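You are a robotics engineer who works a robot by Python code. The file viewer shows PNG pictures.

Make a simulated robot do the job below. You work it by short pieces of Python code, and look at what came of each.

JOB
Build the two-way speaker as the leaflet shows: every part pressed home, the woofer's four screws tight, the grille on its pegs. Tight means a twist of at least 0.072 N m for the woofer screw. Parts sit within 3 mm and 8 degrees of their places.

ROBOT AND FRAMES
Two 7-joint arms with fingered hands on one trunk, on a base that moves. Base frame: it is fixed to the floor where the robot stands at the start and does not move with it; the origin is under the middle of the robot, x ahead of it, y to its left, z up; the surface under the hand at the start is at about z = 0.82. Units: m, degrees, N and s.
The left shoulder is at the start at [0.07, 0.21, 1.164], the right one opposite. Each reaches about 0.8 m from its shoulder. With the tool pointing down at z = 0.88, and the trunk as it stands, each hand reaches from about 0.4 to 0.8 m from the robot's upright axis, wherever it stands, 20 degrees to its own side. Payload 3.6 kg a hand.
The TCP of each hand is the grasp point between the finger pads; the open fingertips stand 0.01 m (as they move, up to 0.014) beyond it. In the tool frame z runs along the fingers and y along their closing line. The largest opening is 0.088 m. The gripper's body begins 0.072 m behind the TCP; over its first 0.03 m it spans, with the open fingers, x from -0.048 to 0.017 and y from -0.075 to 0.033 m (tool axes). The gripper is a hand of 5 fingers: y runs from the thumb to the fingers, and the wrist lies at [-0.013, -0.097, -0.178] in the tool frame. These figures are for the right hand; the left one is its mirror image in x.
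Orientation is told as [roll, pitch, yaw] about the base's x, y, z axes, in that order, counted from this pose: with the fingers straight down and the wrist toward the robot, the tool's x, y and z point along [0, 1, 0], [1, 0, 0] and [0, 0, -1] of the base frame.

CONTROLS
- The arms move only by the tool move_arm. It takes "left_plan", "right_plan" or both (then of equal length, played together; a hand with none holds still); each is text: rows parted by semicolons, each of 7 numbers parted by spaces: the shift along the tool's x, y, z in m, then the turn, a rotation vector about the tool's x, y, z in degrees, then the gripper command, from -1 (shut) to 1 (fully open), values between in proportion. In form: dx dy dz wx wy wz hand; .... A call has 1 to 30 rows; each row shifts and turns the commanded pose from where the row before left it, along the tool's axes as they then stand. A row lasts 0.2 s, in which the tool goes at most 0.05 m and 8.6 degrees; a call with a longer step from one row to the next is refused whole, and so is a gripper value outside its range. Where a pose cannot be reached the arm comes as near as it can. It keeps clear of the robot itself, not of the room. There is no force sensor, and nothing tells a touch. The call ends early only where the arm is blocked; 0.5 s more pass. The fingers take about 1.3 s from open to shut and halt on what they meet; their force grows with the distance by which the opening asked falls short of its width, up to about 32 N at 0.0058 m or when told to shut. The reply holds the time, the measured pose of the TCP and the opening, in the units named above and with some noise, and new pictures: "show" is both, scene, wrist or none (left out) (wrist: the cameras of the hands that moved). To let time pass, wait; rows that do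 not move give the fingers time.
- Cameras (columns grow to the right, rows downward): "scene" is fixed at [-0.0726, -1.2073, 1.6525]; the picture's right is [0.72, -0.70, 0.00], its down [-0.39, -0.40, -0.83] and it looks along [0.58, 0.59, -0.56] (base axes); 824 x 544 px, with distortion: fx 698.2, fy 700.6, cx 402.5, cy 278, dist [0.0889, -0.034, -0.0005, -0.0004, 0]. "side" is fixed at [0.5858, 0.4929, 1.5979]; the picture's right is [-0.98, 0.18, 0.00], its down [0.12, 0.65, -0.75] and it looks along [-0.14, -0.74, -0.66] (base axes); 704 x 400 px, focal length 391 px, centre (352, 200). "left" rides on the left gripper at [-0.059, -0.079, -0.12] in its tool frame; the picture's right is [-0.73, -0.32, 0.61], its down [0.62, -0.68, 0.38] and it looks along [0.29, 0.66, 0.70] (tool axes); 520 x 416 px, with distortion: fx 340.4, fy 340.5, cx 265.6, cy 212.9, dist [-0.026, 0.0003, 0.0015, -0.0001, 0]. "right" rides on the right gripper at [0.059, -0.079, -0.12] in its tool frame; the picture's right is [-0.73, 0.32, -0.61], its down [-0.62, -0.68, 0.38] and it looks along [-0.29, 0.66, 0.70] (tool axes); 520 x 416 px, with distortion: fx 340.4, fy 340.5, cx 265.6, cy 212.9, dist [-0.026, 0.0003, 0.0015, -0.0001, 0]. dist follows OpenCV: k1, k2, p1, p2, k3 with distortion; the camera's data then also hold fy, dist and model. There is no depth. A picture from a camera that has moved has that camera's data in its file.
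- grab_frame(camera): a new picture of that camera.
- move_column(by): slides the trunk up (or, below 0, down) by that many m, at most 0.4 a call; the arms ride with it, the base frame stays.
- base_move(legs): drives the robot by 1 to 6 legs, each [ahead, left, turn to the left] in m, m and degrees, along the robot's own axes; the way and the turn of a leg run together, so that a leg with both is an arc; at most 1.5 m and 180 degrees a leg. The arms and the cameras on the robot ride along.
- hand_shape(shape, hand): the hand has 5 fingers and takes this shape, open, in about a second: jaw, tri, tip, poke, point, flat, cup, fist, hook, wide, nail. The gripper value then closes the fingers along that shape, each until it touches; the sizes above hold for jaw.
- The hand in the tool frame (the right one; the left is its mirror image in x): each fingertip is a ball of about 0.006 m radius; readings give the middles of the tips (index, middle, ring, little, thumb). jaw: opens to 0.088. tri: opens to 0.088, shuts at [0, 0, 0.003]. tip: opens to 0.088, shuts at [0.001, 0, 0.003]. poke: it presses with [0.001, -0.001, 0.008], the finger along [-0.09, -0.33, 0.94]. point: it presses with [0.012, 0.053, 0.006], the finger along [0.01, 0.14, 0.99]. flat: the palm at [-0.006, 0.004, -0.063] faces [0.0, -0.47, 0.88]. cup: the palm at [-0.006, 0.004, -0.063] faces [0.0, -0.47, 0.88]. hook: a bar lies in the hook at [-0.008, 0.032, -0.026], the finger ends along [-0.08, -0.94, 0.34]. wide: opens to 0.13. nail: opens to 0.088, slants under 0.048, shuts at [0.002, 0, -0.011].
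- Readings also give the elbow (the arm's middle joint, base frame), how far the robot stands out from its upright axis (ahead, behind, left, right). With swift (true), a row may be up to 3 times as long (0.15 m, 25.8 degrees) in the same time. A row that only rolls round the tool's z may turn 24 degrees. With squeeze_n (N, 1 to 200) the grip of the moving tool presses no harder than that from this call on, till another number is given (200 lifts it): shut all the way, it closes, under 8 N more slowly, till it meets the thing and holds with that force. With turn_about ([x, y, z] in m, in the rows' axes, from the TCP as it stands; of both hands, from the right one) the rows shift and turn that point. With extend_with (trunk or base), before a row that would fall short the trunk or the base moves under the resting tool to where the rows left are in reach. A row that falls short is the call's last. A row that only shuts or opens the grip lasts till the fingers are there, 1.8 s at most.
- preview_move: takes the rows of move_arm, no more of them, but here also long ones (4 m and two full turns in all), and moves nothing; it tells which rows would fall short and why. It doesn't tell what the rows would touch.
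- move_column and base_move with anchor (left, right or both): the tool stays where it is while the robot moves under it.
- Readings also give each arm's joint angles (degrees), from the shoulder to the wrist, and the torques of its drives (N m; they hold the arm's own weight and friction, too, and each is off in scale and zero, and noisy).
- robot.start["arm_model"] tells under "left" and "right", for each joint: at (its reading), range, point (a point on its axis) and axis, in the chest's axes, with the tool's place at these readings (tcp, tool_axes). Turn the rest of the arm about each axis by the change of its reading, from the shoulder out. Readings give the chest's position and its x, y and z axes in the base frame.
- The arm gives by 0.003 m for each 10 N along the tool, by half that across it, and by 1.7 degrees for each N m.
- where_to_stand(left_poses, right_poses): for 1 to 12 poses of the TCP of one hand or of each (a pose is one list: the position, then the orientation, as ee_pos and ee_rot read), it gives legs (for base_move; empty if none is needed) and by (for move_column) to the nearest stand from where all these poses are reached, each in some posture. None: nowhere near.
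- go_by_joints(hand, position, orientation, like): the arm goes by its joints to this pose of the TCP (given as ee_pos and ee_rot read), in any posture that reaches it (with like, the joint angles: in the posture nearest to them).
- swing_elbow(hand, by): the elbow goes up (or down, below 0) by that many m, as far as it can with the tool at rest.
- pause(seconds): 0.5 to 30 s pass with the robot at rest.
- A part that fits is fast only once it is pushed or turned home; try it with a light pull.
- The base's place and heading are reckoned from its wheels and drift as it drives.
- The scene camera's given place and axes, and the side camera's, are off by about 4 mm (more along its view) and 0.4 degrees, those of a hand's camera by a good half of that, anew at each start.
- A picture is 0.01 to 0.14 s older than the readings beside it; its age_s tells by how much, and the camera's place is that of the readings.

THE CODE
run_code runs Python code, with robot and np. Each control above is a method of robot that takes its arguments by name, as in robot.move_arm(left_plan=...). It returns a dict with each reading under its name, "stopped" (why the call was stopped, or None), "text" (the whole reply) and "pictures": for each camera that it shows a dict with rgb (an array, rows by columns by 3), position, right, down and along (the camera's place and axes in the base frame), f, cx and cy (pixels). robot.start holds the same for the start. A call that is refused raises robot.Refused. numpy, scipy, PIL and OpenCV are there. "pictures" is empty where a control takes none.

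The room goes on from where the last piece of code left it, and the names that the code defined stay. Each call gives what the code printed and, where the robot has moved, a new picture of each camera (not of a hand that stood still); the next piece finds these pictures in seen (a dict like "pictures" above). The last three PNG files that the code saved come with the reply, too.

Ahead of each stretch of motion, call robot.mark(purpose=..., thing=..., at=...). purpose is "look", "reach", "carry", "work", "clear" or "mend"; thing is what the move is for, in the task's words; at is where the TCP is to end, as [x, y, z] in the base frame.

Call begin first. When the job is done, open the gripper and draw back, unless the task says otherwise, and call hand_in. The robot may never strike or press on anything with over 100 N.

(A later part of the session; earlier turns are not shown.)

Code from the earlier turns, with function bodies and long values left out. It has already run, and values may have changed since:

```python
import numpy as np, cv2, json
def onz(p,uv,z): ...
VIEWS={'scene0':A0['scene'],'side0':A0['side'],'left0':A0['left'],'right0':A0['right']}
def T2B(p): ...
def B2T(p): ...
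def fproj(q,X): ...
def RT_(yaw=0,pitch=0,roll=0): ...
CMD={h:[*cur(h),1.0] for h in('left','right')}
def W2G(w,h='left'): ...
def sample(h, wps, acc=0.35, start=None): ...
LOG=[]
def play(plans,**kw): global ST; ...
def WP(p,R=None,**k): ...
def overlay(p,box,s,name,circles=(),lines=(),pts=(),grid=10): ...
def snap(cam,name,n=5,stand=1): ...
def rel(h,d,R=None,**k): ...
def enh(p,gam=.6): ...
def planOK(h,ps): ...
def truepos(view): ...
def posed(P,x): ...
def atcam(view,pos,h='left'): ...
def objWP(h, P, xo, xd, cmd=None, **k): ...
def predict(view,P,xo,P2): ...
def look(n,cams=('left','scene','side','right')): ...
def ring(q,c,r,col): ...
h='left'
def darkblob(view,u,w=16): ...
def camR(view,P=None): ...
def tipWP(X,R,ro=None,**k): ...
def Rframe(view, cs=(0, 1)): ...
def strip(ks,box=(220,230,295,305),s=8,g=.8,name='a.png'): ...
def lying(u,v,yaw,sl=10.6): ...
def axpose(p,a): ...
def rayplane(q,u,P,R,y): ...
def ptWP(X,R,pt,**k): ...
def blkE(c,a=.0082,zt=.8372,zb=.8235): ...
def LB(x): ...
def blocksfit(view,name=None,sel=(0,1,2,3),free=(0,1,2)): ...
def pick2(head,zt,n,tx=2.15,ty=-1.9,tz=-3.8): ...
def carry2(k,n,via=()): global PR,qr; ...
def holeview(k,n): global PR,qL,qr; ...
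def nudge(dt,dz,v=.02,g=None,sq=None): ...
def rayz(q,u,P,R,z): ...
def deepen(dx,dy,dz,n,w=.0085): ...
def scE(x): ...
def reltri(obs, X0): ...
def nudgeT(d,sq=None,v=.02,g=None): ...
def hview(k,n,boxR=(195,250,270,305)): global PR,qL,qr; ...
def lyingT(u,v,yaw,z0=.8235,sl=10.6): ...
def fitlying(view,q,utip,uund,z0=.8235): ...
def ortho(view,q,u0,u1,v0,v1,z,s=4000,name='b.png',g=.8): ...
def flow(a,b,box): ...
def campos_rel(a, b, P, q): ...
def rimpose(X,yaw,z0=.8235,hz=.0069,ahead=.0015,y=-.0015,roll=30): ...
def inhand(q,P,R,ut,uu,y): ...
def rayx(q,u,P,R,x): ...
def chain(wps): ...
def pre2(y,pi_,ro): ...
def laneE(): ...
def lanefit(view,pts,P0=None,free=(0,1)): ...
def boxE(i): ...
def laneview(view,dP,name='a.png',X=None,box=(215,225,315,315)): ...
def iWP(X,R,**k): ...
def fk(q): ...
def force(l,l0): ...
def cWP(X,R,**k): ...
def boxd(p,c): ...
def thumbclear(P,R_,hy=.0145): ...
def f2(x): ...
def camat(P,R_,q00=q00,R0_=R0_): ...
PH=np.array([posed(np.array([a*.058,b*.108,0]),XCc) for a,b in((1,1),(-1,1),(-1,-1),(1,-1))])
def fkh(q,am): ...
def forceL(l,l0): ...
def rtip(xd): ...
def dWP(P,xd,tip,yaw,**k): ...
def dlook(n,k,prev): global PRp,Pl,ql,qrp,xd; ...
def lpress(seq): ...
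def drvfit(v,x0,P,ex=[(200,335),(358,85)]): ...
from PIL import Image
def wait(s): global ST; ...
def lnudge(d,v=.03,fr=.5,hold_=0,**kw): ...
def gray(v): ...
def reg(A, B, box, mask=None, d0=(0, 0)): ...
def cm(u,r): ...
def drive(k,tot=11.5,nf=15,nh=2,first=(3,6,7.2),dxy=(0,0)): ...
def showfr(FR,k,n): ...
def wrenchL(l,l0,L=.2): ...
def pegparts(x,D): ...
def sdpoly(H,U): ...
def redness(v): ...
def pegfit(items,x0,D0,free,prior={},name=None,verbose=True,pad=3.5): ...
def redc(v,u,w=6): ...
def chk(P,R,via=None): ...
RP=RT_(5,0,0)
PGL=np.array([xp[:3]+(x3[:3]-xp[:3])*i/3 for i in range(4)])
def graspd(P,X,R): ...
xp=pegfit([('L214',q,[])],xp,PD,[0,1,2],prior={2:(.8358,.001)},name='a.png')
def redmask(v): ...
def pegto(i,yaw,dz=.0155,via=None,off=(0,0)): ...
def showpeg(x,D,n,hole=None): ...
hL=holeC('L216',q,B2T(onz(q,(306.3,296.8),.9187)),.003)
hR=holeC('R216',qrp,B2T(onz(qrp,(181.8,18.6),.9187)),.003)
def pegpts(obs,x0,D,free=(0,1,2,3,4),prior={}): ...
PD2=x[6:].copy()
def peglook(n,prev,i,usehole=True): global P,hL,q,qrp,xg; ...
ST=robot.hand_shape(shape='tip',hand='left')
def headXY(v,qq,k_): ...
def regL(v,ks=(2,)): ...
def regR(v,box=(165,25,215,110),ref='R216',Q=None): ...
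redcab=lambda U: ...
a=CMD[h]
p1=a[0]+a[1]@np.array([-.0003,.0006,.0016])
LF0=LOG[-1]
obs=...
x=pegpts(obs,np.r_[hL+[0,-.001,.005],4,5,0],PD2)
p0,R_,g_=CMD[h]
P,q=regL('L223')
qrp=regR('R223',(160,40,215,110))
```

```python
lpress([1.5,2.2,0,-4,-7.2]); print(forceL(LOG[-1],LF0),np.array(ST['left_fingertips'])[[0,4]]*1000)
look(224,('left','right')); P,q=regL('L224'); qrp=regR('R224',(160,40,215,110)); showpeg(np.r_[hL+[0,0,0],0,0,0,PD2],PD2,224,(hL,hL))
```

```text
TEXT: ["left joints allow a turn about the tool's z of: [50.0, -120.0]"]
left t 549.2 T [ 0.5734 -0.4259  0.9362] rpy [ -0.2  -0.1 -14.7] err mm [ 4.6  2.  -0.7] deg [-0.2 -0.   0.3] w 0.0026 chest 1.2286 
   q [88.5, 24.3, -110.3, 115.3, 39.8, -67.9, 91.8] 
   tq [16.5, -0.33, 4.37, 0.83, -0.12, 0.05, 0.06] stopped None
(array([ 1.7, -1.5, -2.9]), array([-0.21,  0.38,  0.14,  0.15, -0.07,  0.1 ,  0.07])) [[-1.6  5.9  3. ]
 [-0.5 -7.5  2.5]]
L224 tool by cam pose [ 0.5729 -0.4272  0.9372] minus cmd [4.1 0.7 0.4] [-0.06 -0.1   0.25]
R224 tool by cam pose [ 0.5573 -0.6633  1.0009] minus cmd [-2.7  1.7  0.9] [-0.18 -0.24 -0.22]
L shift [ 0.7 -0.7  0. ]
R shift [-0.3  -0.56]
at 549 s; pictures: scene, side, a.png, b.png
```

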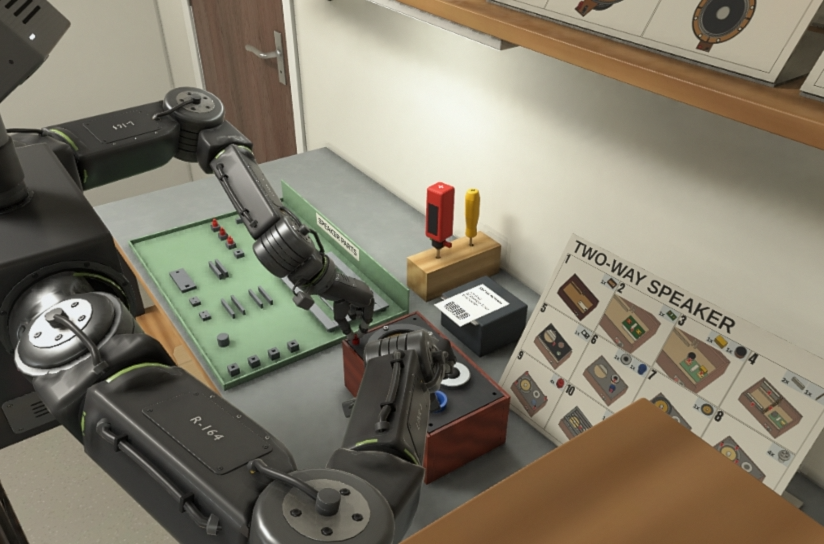

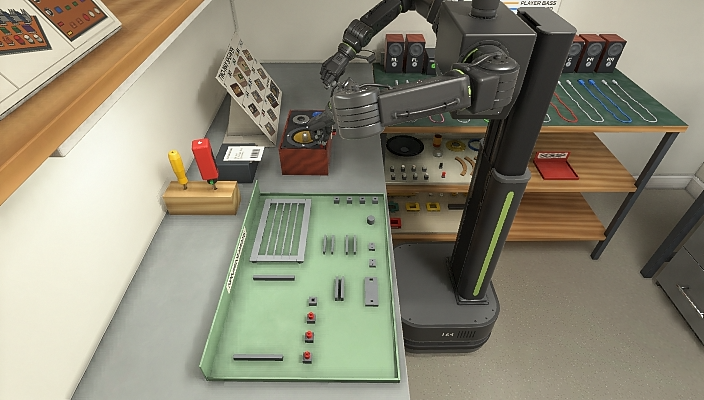

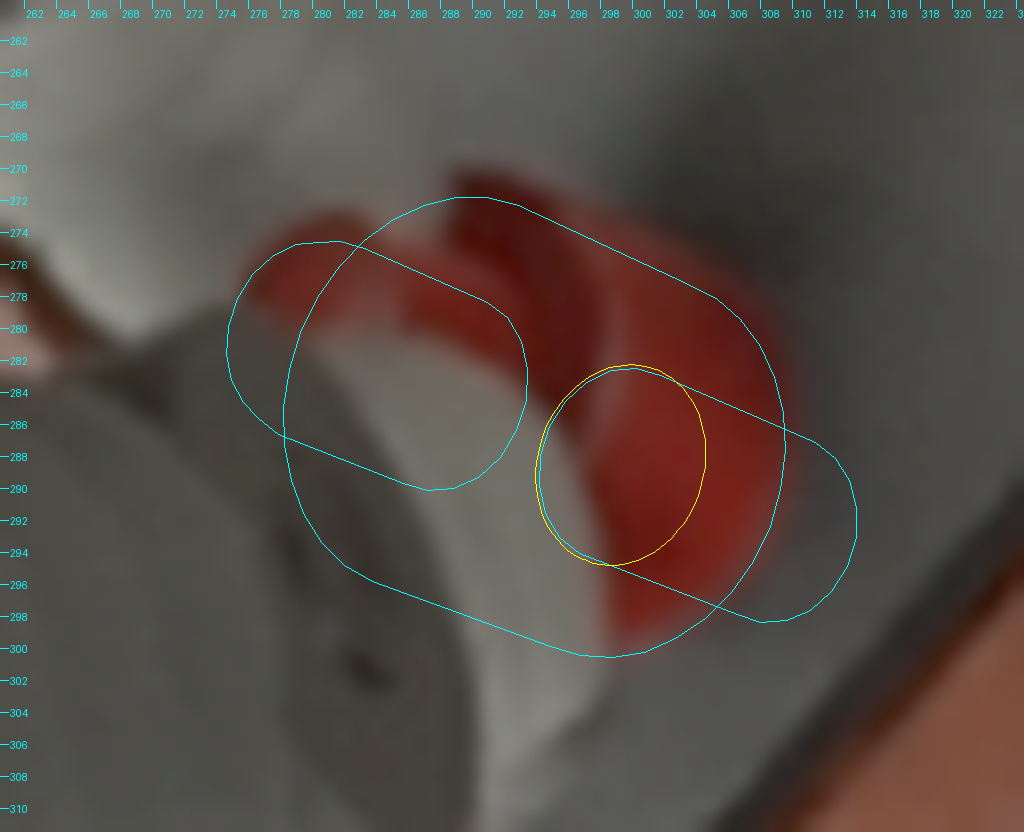

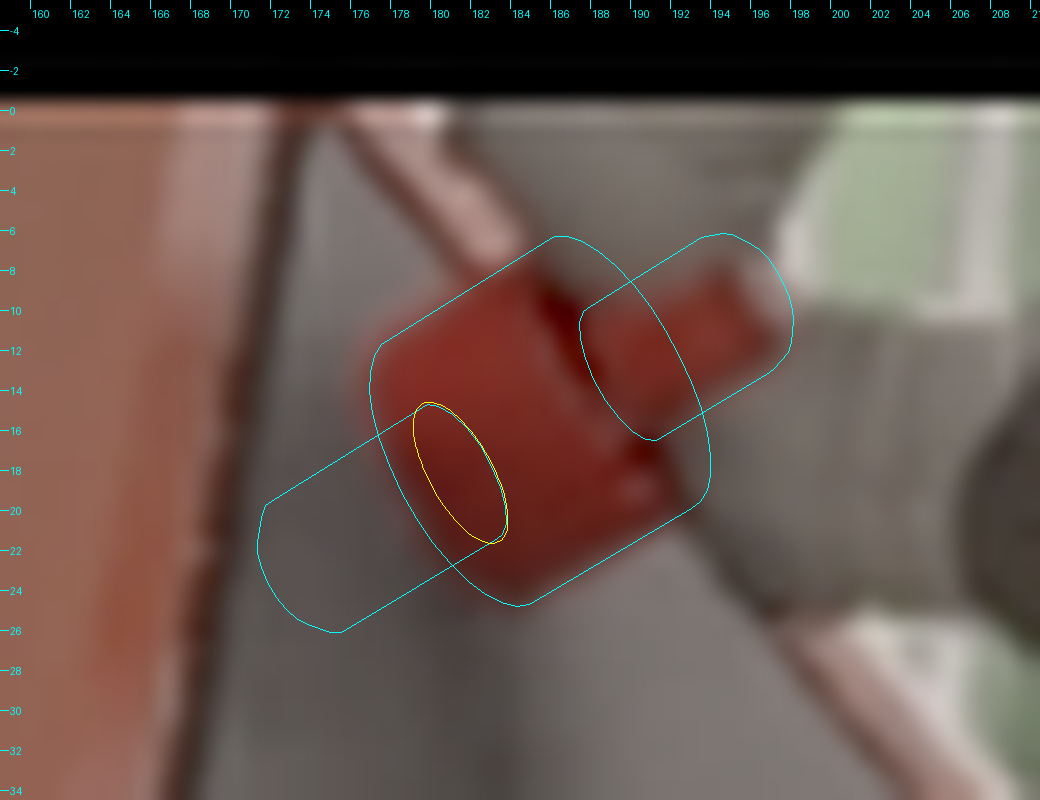

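```python
PINCH=np.array([-.0005,-.0009,.003]); EP=np.array([.0026,-.0008,-.0032]); G20=W2G(.020)
def topeg(i,via=[],right=None):
    a=CMD[h]; st=(a[0].copy(),a[1],W2G(.016)); p0=B2T(a[0])
    t=PGL[i]+[0,0,.0093+.0054]-B2T(RP@PINCH)-EP
    wp=[dict(p=a[0]+[0,0,.028],v=.12,b=.012)]+via+[WP(t+[0,-.05,.06],RP,g=G20,b=.04,v=.24),WP(t+[0,0,.022],RP,b=.01,v=.2),WP(t,RP,v=.06)]
    return st,sample(h,wp,start=st,acc=.4)
def pegpick(n,i):
    global P,q,xp
    look(n,('left',)); v='L%d'%n; P=truepos(v); q=atcam(v,P); tp=np.array(ST['left_fingertips'])[[0,4]]; print(tp*1000)
    th=fproj(q,T2B(P)+CMD[h][1]@tp[1])[0]; m=lambda U: np.linalg.norm(U-th,axis=1)>16
    xp=pegfit([(v,q,m)],np.r_[PGL[i],0,0,0],np.r_[PD2[:5],0],[0,1],verbose=False)
    xp=pegfit([(v,q,m)],xp,xp[6:],[0,1,2],prior={2:(.8358,.0007)},name='a.png')
    e=CMD[h][1].T@T2B(xp[:3]+[0,0,.0147]-P)-PINCH; print('stud off pinch (tool mm)',e*1000); return e
st,ps=topeg(1,[WP([.572,-.36,.965],b=.04,v=.24)]); print(len(ps))
if planOK(h,[st]+ps):
    robot.mark(purpose='clear',thing='first red peg',at=list(st[0]+[0,0,.028])); play({h:[st]})
    robot.mark(purpose='reach',thing='second red peg',at=list(ps[-1][0])); play({h:ps}); e=pegpick(225,1)
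```

```text
17
TEXT: ["left joints allow a turn about the tool's z of: [50.0, -120.0]"]
left t 550.8 T [ 0.5729 -0.4284  0.9376] rpy [ -0.2   0.  -14.7] err mm [ 4.1 -0.5  0.7] deg [-0.2  0.1  0.3] w 0.0159 chest 1.2289 
   q [88.4, 24.3, -110.3, 115.5, 39.9, -68.0, 91.9] 
   tq [16.97, -0.4, 4.63, 0.3, -0.46, -0.03, 0.09] stopped None
TEXT: ["left joints allow a turn about the tool's z of: [0.0, 0.0]"]
left t 555.5 T [0.5697 0.116  0.8529] rpy [-0.2  0.   5. ] err mm [ 2.8  1.  -3.8] deg [-0.2 -0.   0. ] w 0.0194 chest 1.2318 
   q [81.3, 81.1, -119.3, 81.3, 88.4, -15.4, 9.0] 
   tq [10.53, 2.49, 3.85, -0.46, -0.05, 0.53, 0.08] stopped None
L225 tool by cam pose [0.5683 0.1158 0.8525] minus cmd [ 1.4  0.8 -4.2] [0.04 0.   0.01]
[[ -0.3  15.3   2.6]
 [ -0.6 -16.6   1.8]]
peg [0.5676 0.1142 0.8358] [0. 0. 0.] [5.7 9.3 2.8 8.2 2.9 0. ] rms 0.068 sd [0.26 0.23 0.45]
stud off pinch (tool mm) [-0.3439 -0.4467 -0.6055]
at 555 s; pictures: scene, left, side, a.png
```

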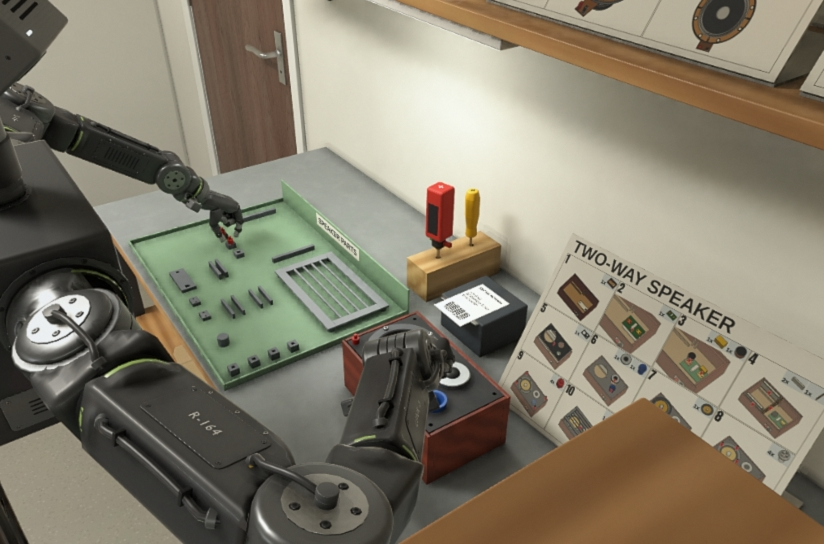

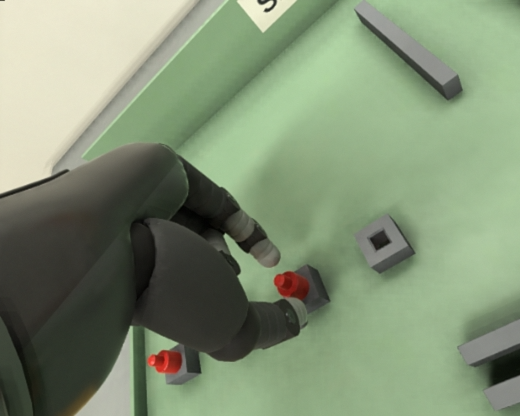

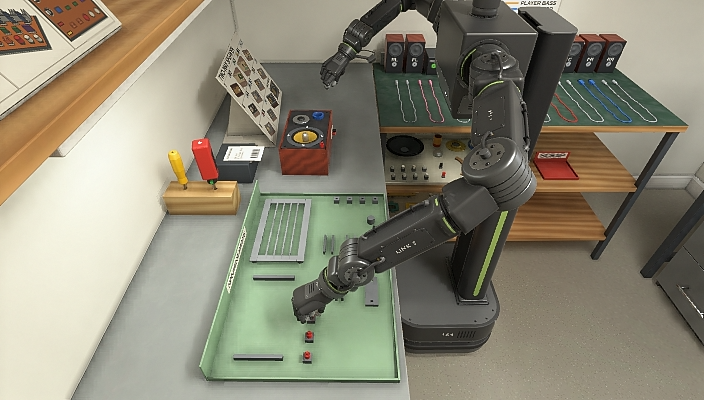

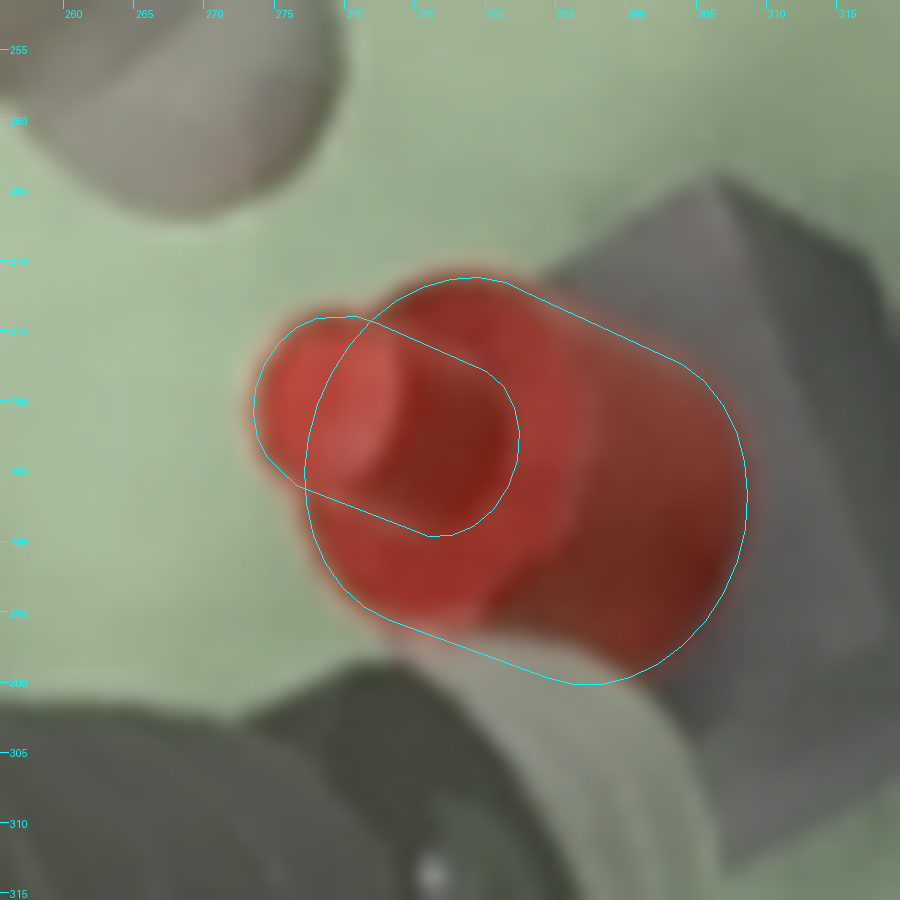

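```python
def pegclose(n,e):
    a=CMD[h]; rows=[]
    if np.abs(e).max()>.0008: rows.append((a[0]+a[1]@e,a[1],a[2])); p1=rows[0][0]
    else: p1=a[0]
    play({h:rows+[(p1,a[1],-1.)]},squeeze_n=5); print(np.array(ST['left_fingertips'])[[0,4]]*1000)
    snap('left','L%dc'%n,n=3)
    robot.mark(purpose='carry',thing='red peg',at=list(p1+[0,0,.03]))
    play({h:sample(h,[rel(h,[0,0,.014],v=.04),rel(h,[0,-.002,.03],v=.1)])}); print(np.array(ST['left_fingertips'])[[0,4]]*1000)
    look(n,('left',))
    Image.fromarray(np.hstack([enh(VIEWS[k_],.7)[245:325,245:325] for k_ in('L%dc'%n,'L%d'%n)])).resize((1520,760),Image.LANCZOS).save('a.png')
pegclose(226,e)
```

```text
TEXT: ["left joints allow a turn about the tool's z of: [0.0, 0.0]"]
left t 557.1 T [0.5697 0.1151 0.8533] rpy [-0.2 -0.1  5. ] err mm [ 2.7  0.1 -3.4] deg [-0.2 -0.1  0. ] w 0.0 chest 1.2318 
   q [81.4, 81.2, -119.2, 81.3, 88.4, -15.5, 9.1] 
   tq [7.93, 2.64, 2.71, -0.47, 0.05, -0.14, 0.04] stopped None
[[-1.   3.9  3.6]
 [-0.1 -8.9  2.4]]
L226c tool by cam pose [0.5695 0.1149 0.8547] minus cmd [ 2.6 -0.1 -2. ] [-0.04 -0.1   0.03]
TEXT: ["left joints allow a turn about the tool's z of: [0.0, 0.0]"]
left t 558.5 T [0.5692 0.1123 0.8841] rpy [-0.2  0.   5. ] err mm [ 2.2 -0.7 -2.6] deg [-0.2 -0.   0. ] w 0.0 chest 1.2318 
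   q [84.7, 84.8, -116.4, 85.6, 84.7, -21.5, 10.8] 
   tq [10.0, 0.63, 4.57, -0.7, 0.04, 0.49, 0.05] stopped None
[[-1.8  5.   3.8]
 [-0.1 -8.9  2.4]]
L226 tool by cam pose [0.5695 0.112  0.8846] minus cmd [ 2.6 -1.  -2.1] [-0.03  0.01  0.02]
at 558 s; pictures: scene, left, side, a.png
```

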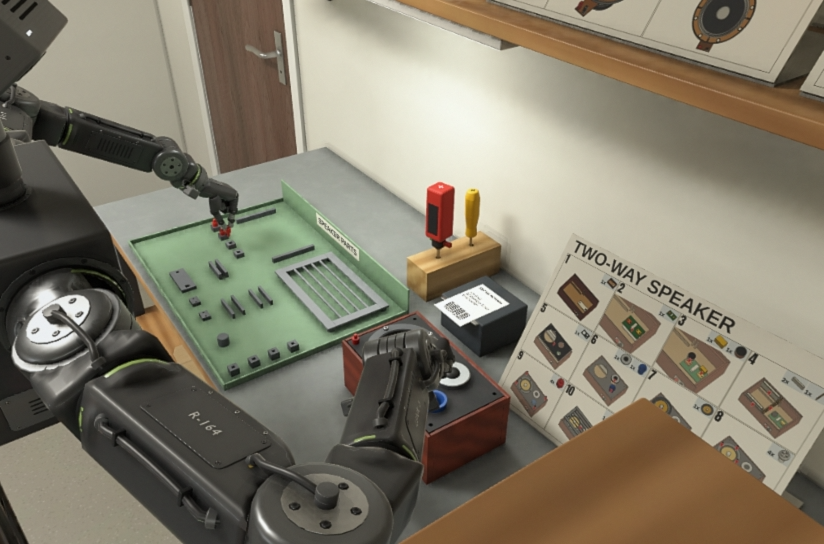

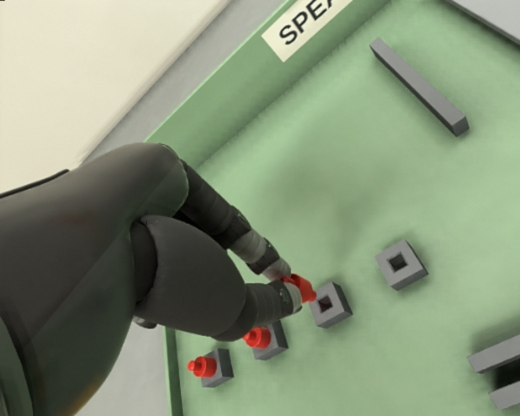

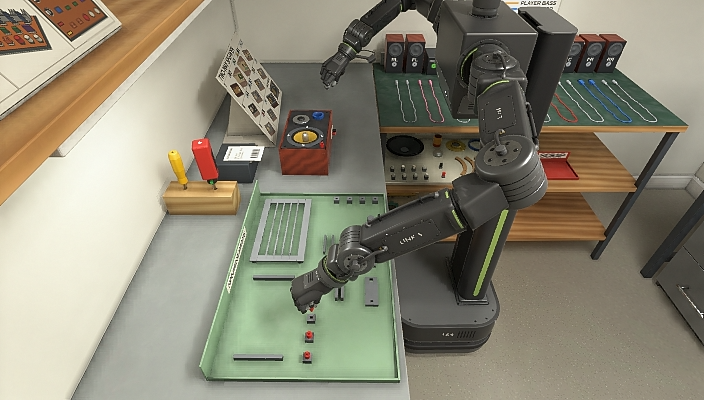

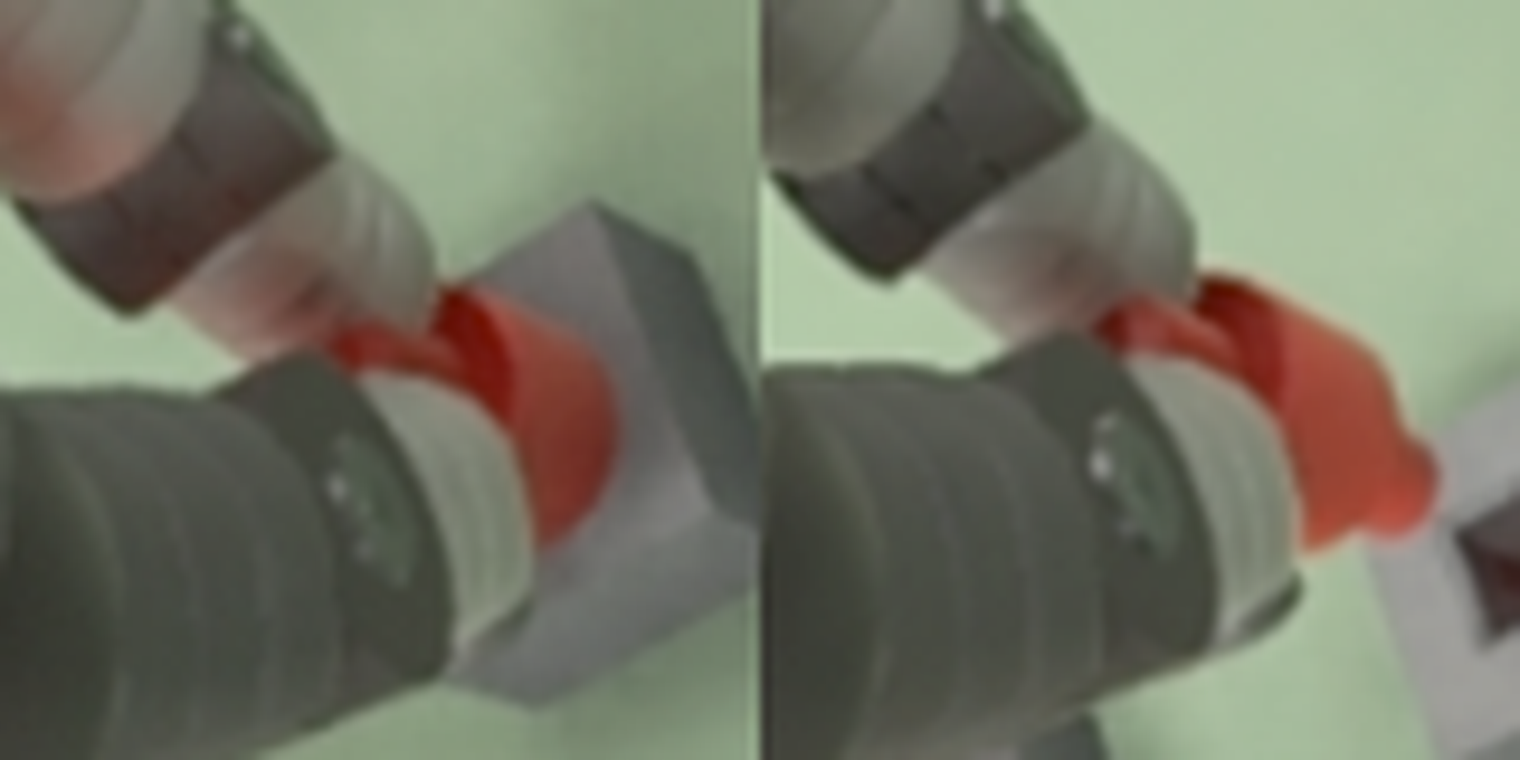

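```python
def pegto2(i,yaw,gap=.005,via=None,ec=np.array([.0032,-.0006,.0004])):
    R=RT_(yaw,0,0); t=PH[i]+[.0006,.0008,0]+[0,0,gap+.010+.0147]-B2T(R@PINCH)-ec
    p0=B2T(CMD[h][0]); dv=np.r_[(p0-t)[:2],0]; dv/=np.linalg.norm(dv)
    wp=([] if via is None else via)+[WP(t+dv*.09+[0,0,.018],R,b=.05,v=.24),WP(t+dv*.008+[0,0,.011],R,b=.01,v=.2),WP(t,R,v=.08)]
    return sample(h,wp,acc=.4)
ps=pegto2(0,-15); print(len(ps))
if planOK(h,ps):
    robot.mark(purpose='carry',thing='second red peg to its corner hole',at=list(ps[-1][0]))
    play({h:ps},squeeze_n=4); print(np.array(ST['left_fingertips'])[[0,4]]*1000); look(227,('left','right'))
    P=truepos('L227'); q=atcam('L227',P); _,qrp=camR('R227')
    u=fproj(qrp,T2B(PH[0]+[0,0,.014]))[0].astype(int); overlay(enh(VIEWS['R227'],.7),(u[0]-25,u[1]-18,u[0]+25,u[1]+18),20,'b.png',grid=2)
    overlay(enh(VIEWS['L227'],.6),(265,260,335,316),15,'a.png',lines=[ring(q,PH[0],.003,(0,255,255))],grid=2)
```

```text
16
TEXT: ["left joints allow a turn about the tool's z of: [100.0, -80.0]"]
left t 562.9 T [ 0.6905 -0.4305  0.9498] rpy [ -0.4   0.  -14.9] err mm [ 4.4 -0.3 -1.2] deg [-0.4  0.1  0.1] w 0.0 chest 1.2309 
   q [87.3, 19.3, -104.7, 88.7, 51.6, -56.1, 70.4] 
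   tq [20.08, 0.14, 4.84, -0.35, -0.3, 0.26, 0.04] stopped None
[[-1.8  5.   3.8]
 [-1.2 -8.6  2.8]]
L227 tool by cam pose [ 0.6896 -0.431   0.9507] minus cmd [ 3.5 -0.7 -0.3] [-0.29 -0.05  0.13]
R227 tool by cam pose [ 0.5574 -0.6639  1.0018] minus cmd [-2.6  1.1  1.8] [-0.13 -0.27 -0.16]
at 563 s; pictures: scene, left, side, b.png, a.png
```

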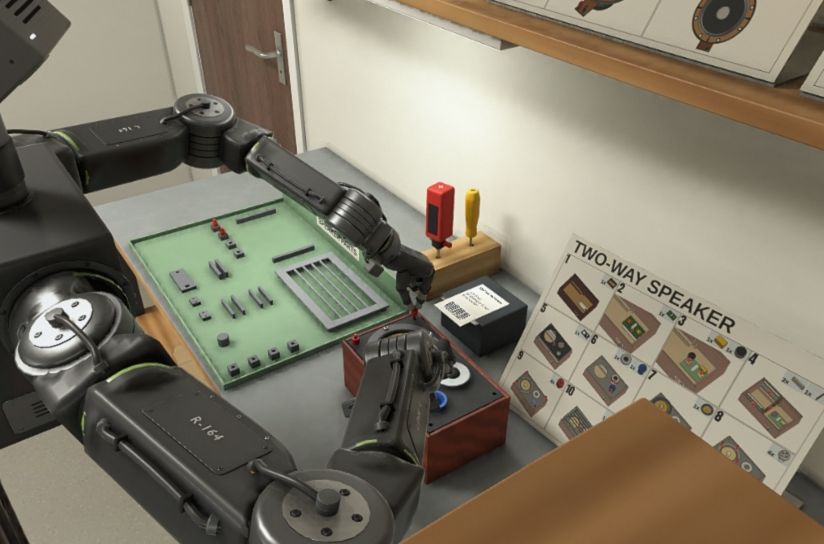

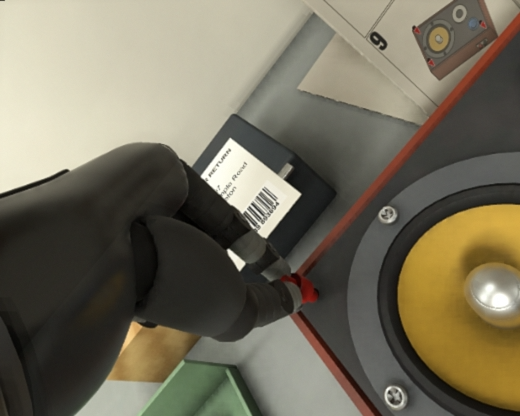

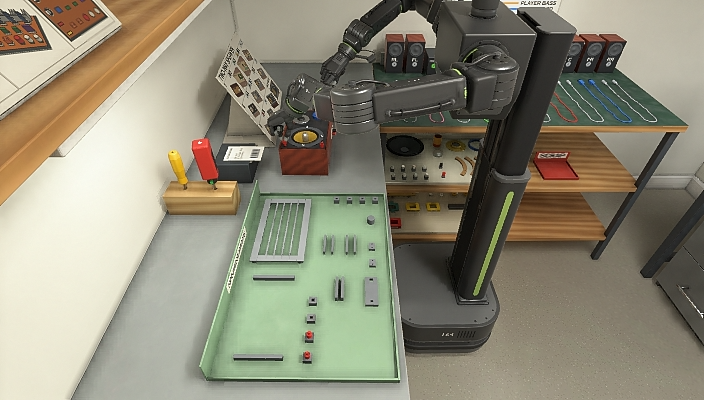

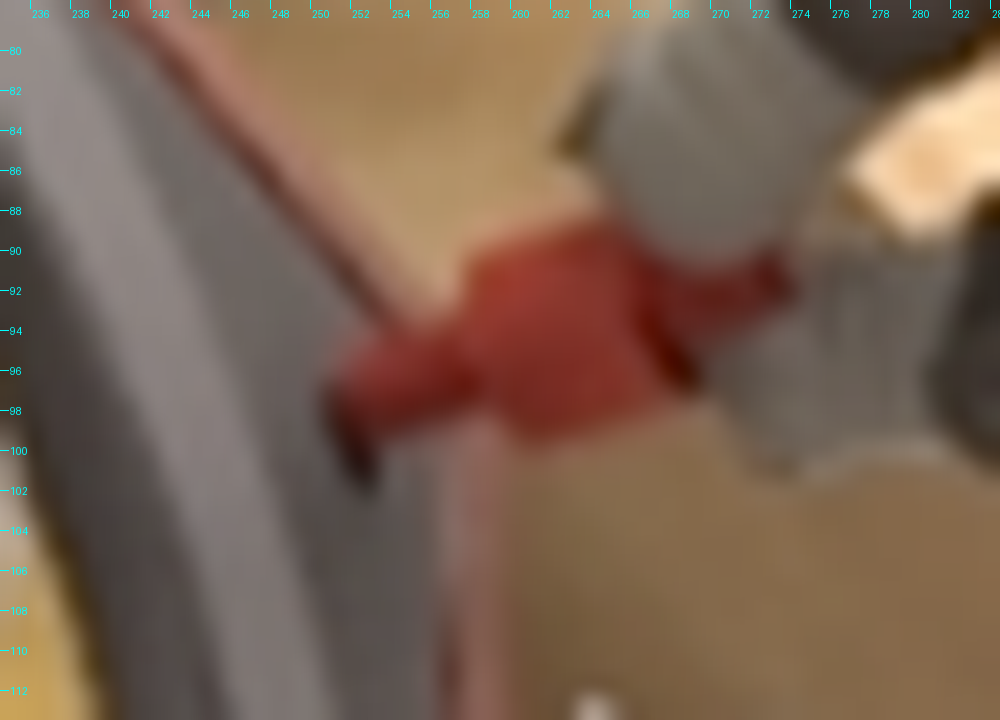

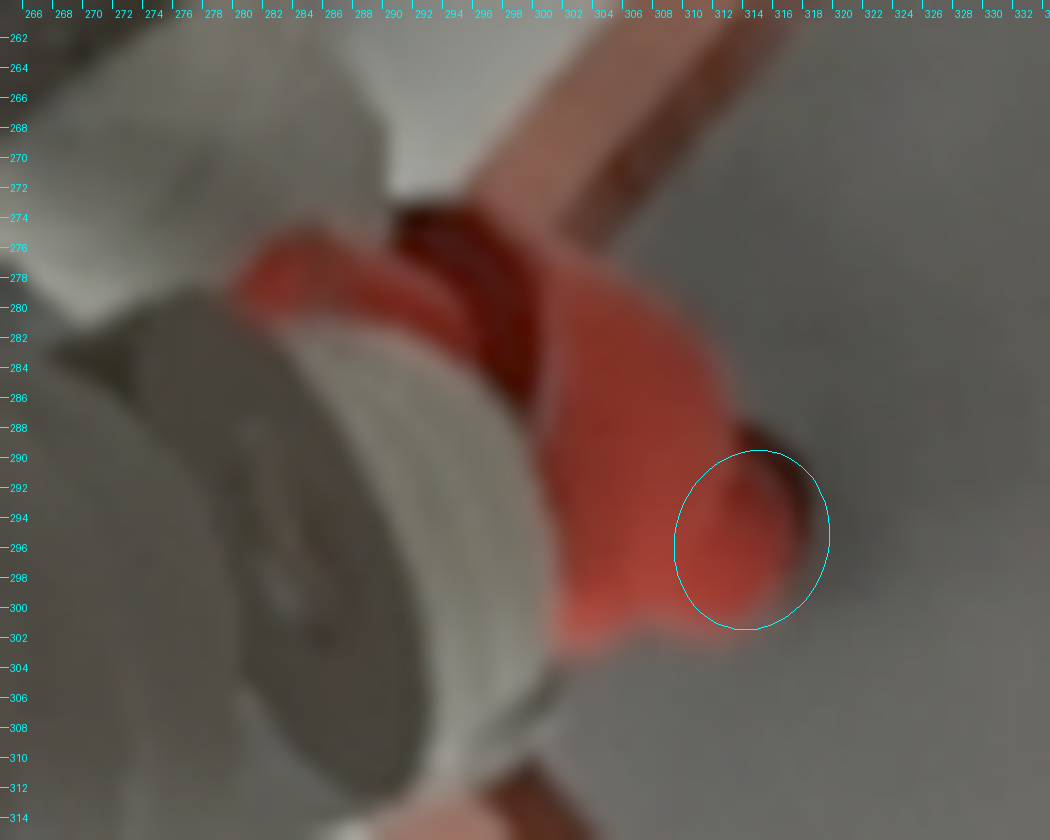

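```python
s=reg(gray('R220'),gray('R227'),(215,110,256,170)); u0=darkblob('R220',np.array([252.,99.3]),w=5); print(s,u0)
hL=B2T(onz(q,(313.6,293.6),.9187)); hR=B2T(onz(qrp,u0+s,.9187)); print(hL,hR)
qrp=dict(qrp); qrp['position']=qrp['position']+T2B(hL-hR); QR1=dict(qrp)
obs=[(q,1,[(280,278.5),(282,275.8),(285.5,274.5)]),(q,0,[(291.5,273.3),(295,273),(304,277),(309,280.3),(312.5,284.5),(303,303.5),(306,302.5)]),(q,2,[(316,292.5),(317.5,296),(316.2,299.8),(313,302.3),(309,302)]),
     (qrp,0,[(257.7,91.3),(259,89.7),(262,88.6),(265,87.8),(260,99.3),(261.5,100),(265,99),(268.5,97.7)]),(qrp,2,[(251.3,96.5),(252.5,94.6),(256,93.5),(253.5,99.4),(256.5,98.6)]),(qrp,1,[(274.4,91.8),(272,93.7)])]
x=pegpts(obs,np.r_[hL+[0,0,.014],0,0,0],PD2); showpeg(x,PD2,227,(hL,hL)); xg=x[:6].copy()
print('tip-hole',(posed(np.array([0,0,-.01]),x)-hL)*1000,'stud in tool',CMD[h][1].T@T2B(posed(np.array([0,0,.0147]),x)-P)*1000)
```

```text
[ 0.0708 -0.0159] None
Traceback (most recent call last):
  File "code439", line 2, in <module>
    hL=B2T(onz(q,(313.6,293.6),.9187)); hR=B2T(onz(qrp,u0+s,.9187)); print(hL,hR)
                                                       ~~^~
TypeError: unsupported operand type(s) for +: 'NoneType' and 'float'
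at 563 s; pictures: none, as the robot has not moved
```

```python
def darkc(v,u,wx=3,wy=5):
    g=VIEWS[v]['rgb'].astype(float).mean(2)
    for it in range(2):
        x0,y0=int(round(u[0])),int(round(u[1])); a=g[y0-wy:y0+wy+1,x0-wx:x0+wx+1]; bg=np.percentile(a,70); w=np.clip(bg*.85-a,0,None); yy,xx=np.mgrid[y0-wy:y0+wy+1,x0-wx:x0+wx+1]
        u=np.array([(w*xx).sum(),(w*yy).sum()])/w.sum()
    return u
u0=darkc('R220',(252,99.3)); print(u0)
hL=B2T(onz(q,(313.6,293.6),.9187)); hR=B2T(onz(qrp,u0+s,.9187)); print(hL,hR)
qrp=dict(qrp); qrp['position']=qrp['position']+T2B(hL-hR); QR1=dict(qrp)
obs=[(q,1,[(280,278.5),(282,275.8),(285.5,274.5)]),(q,0,[(291.5,273.3),(295,273),(304,277),(309,280.3),(312.5,284.5),(303,303.5),(306,302.5)]),(q,2,[(316,292.5),(317.5,296),(316.2,299.8),(313,302.3),(309,302)]),
     (qrp,0,[(257.7,91.3),(259,89.7),(262,88.6),(265,87.8),(260,99.3),(261.5,100),(265,99),(268.5,97.7)]),(qrp,2,[(251.3,96.5),(252.5,94.6),(256,93.5),(253.5,99.4),(256.5,98.6)]),(qrp,1,[(274.4,91.8),(272,93.7)])]
x=pegpts(obs,np.r_[hL+[0,0,.014],0,0,0],PD2); showpeg(x,PD2,227,(hL,hL)); xg=x[:6].copy()
print('tip-hole',(posed(np.array([0,0,-.01]),x)-hL)*1000,'stud in tool',CMD[h][1].T@T2B(posed(np.array([0,0,.0147]),x)-P)*1000)
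```

```text
[252.1376  99.2336]
[ 0.6888 -0.4322  0.9187] [ 0.6923 -0.4266  0.9187]
peg [ 0.6874 -0.4319  0.9298] [4.6 3.2 0. ] [ 5.7  9.3  2.8  8.2  2.9 10. ] res [ 0.2  0.  -0.2  0.5  0.1  0.3  0.3  0.   0.7  0.6 -0.1  0.  -0.   0.   0.3 -0.1 -0.2  0.  -0.1 -0.   0.2  0.2 -0.1  0.  -0.3 -0.3 -0.   0.   0.  -0.3] sd [0.19 0.12 0.28 0.64 0.58]
tip-hole [-1.9417  1.1162  1.1749] stud in tool [-1.8923 -1.1965  5.9378]
at 563 s; pictures: a.png, b.png
```

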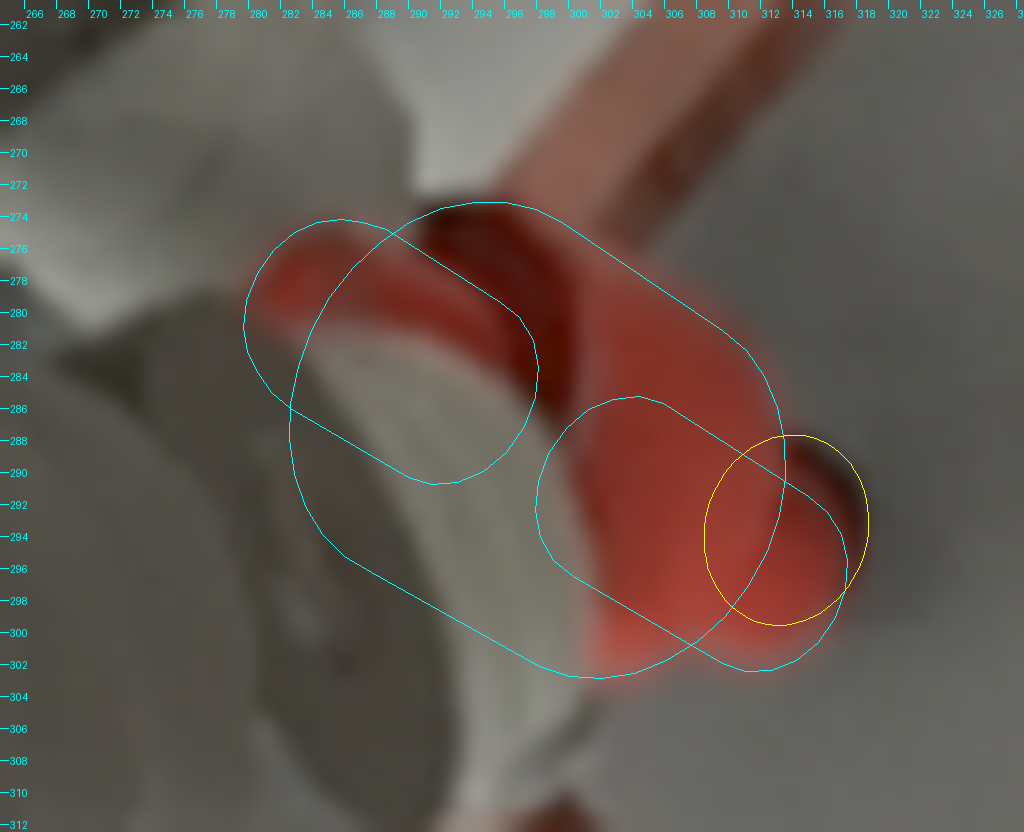

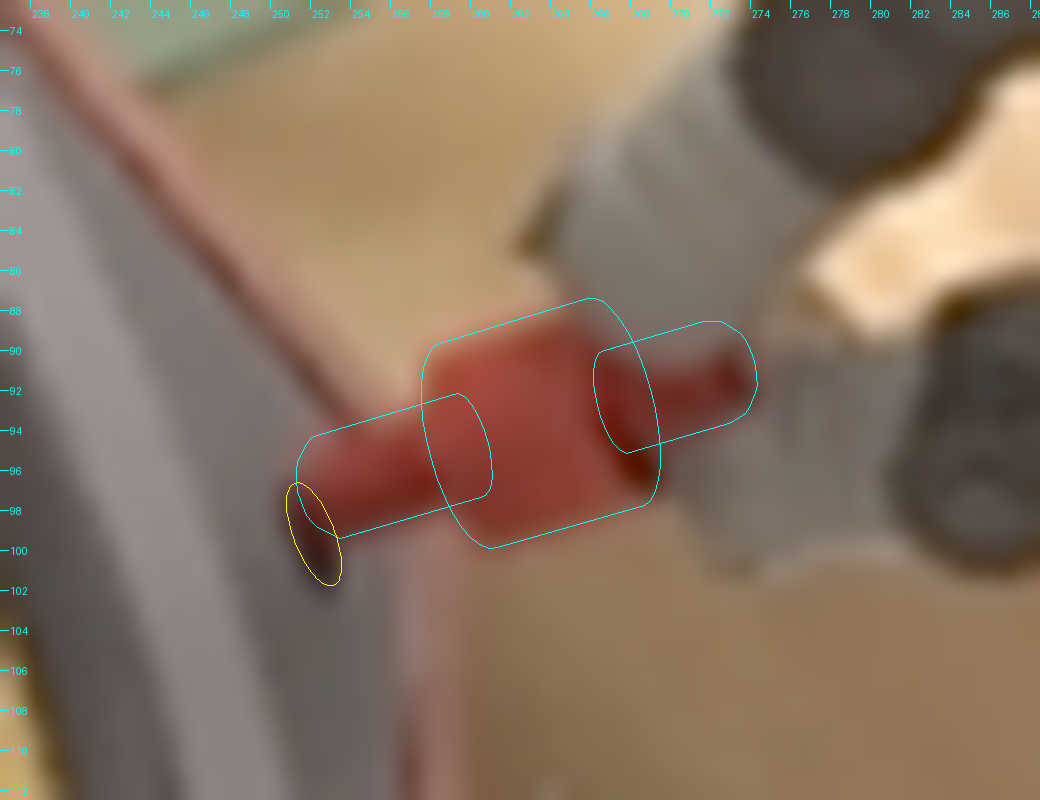

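```python
w=objWP(h,P,xg,np.r_[hL+[0,0,.010+.0014],0,0,0],v=.04,w=15); print(B2T(w['p']-CMD[h][0])*1000)
play({h:sample(h,[w])}); print(np.array(ST['left_fingertips'])[[0,4]]*1000)
q227=atcam('L227',truepos('L227')); LM={0:headXY('L227',q227,0),1:headXY('L227',q227,1)}
def peglook(n,prev,ks,box,ref,Q):
    global P,q,qrp,xg
    look(n,('left','right')); P0=P; P,q=regL('L%d'%n,ks); qrp=regR('R%d'%n,box,ref,Q)
    xg=predict('L%d'%prev,P0,xg,P); showpeg(np.r_[xg,PD2],PD2,n,(hL,hL)); print('tip-hole',(posed(np.array([0,0,-.01]),xg)-hL)*1000)
RB=((215,110,256,170),'R227',QR1)
peglook(228,227,(0,1),*RB)
```

```text
[0.2401 1.3425 0.2843]
TEXT: ["left joints allow a turn about the tool's z of: [30.0, -100.0]"]
left t 564.0 T [ 0.689  -0.4286  0.9491] rpy [ -3.7  -4.1 -14.8] err mm [ 2.7  0.4 -2.2] deg [-0.   0.2  0.1] w 0.0 chest 1.2309 
   q [85.5, 22.6, -103.8, 92.4, 45.0, -53.2, 75.2] 
   tq [18.88, 0.2, 5.07, 0.21, -0.45, 0.26, 0.11] stopped None
[[-1.8  5.   3.8]
 [-1.2 -8.6  2.8]]
L228 tool by cam pose [ 0.6889 -0.4296  0.9507] minus cmd [ 2.6 -0.7 -0.6] [0.1  0.16 0.  ]
R228 tool by cam pose [ 0.5574 -0.664   1.0017] minus cmd [-2.6  1.   1.7] [-0.12 -0.27 -0.16]
L shift [1.1 0.3 0. ]
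R shift [ 0.03 -0.05]
tip-hole [-0.2523  0.5552  0.7738]
at 564 s; pictures: scene, left, side, a.png, b.png
```

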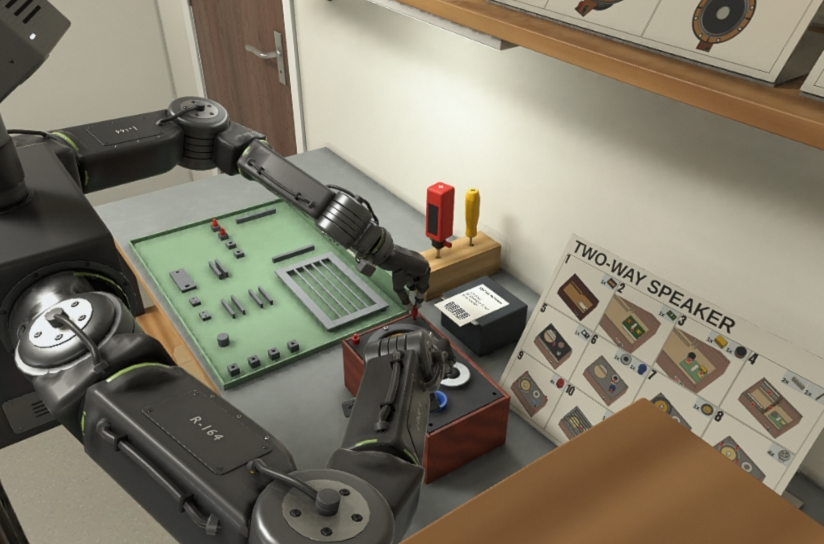

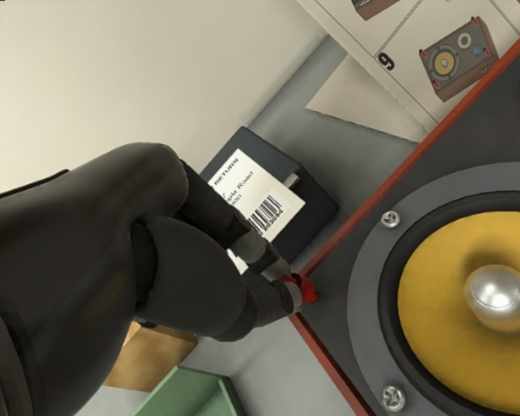

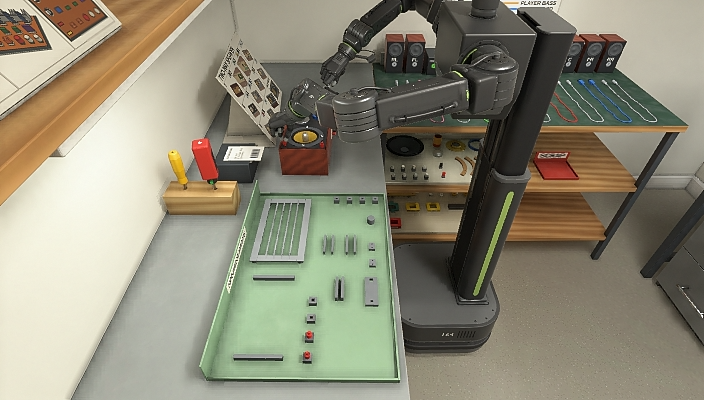

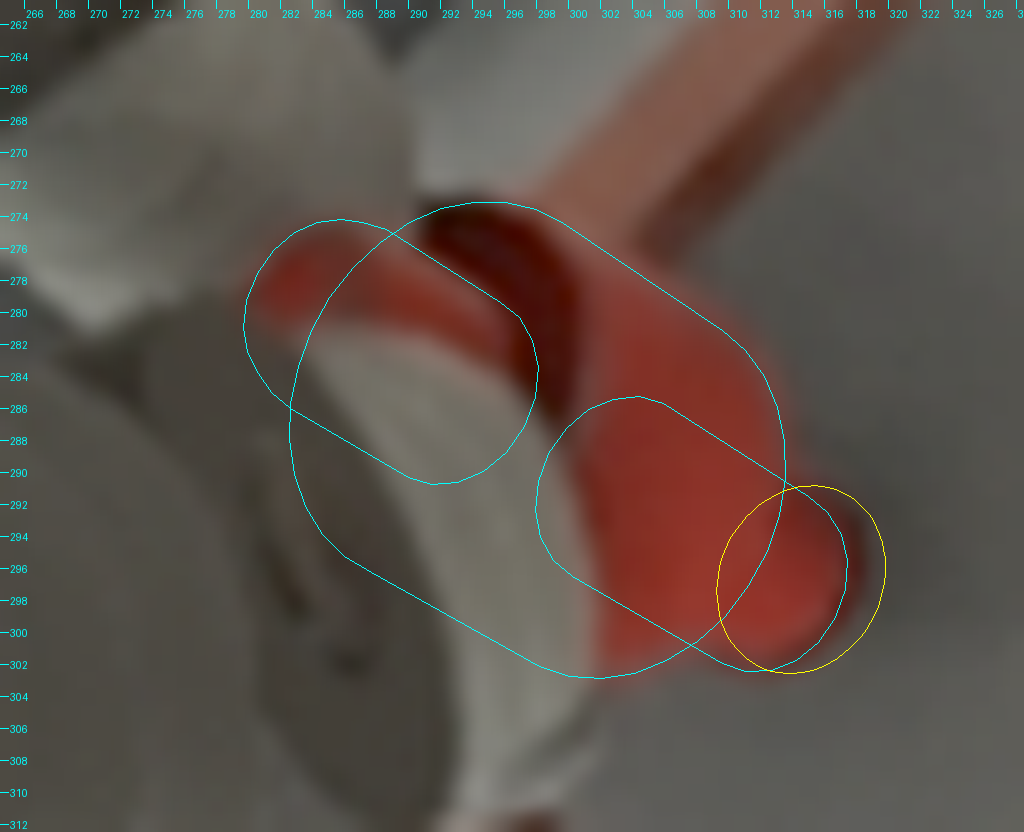

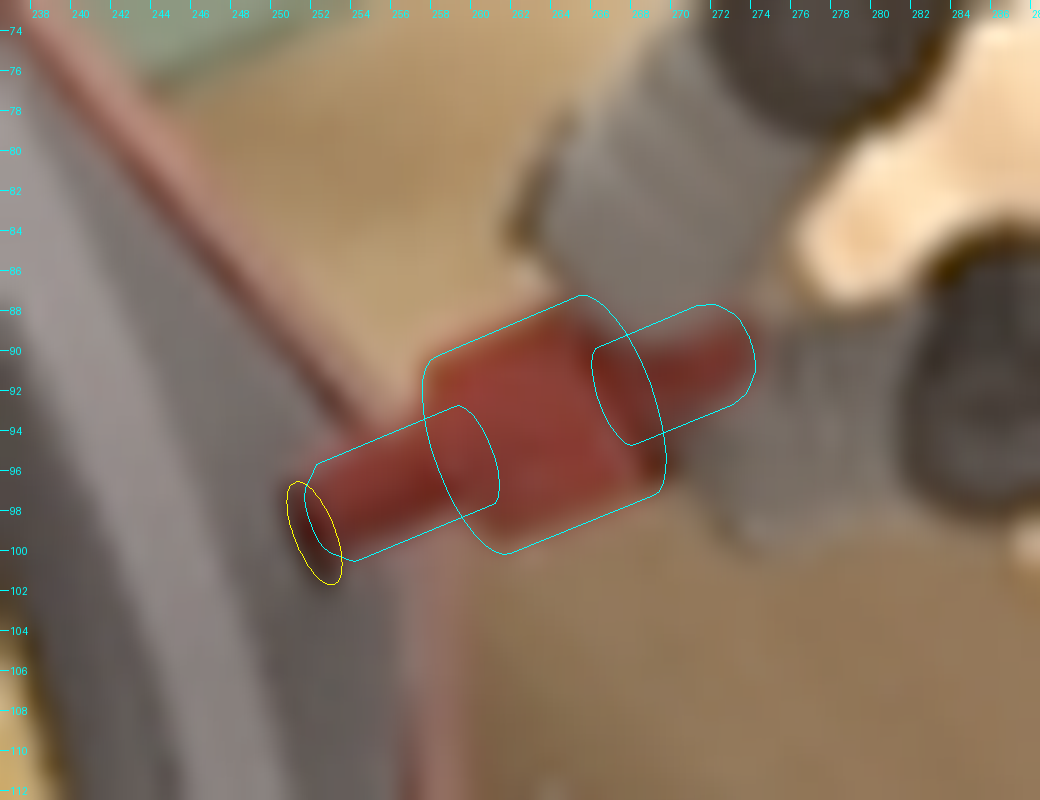

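```python
LF0=LOG[-1]
robot.mark(purpose='work',thing='press the second red peg home',at=list(CMD[h][0]-[0,0,.012]))
p0,R_,g_=CMD[h]; play({h:[(p0+T2B(np.array([.5,-.9,-z])/1000),R_,g_) for z in (0.3,2,4,6)]},squeeze_n=5)
print(forceL(LOG[-1],LF0),np.array(ST['left_fingertips'])[[0,4]]*1000)
peglook(229,228,(0,1),*RB)
```

```text
TEXT: ["left joints allow a turn about the tool's z of: [30.0, -100.0]"]
left t 565.1 T [ 0.6892 -0.4297  0.9453] rpy [ -3.8  -4.1 -14.8] err mm [2.4 0.2 0. ] deg [-0.1  0.2  0.1] w 0.0 chest 1.2309 
   q [84.9, 22.3, -103.8, 91.6, 44.6, -52.8, 75.1] 
   tq [16.87, -0.44, 3.93, 0.07, -0.24, 0.13, 0.07] stopped None
(array([-1.1,  1.4,  4.4]), array([-0.06, -0.22,  0.15, -0.1 , -0.  , -0.16, -0.04])) [[-1.8  5.   3.8]
 [-1.7 -7.3  2.7]]
L229 tool by cam pose [ 0.6884 -0.4292  0.9447] minus cmd [ 1.6  0.7 -0.5] [0.05 0.18 0.15]
R229 tool by cam pose [ 0.5571 -0.664   1.0018] minus cmd [-2.9  1.   1.8] [-0.13 -0.29 -0.16]
L shift [1.6 0.6 0. ]
R shift [0.02 0.14]
tip-hole [ 0.148   0.5946 -4.1088]
at 565 s; pictures: scene, left, side, a.png, b.png
```

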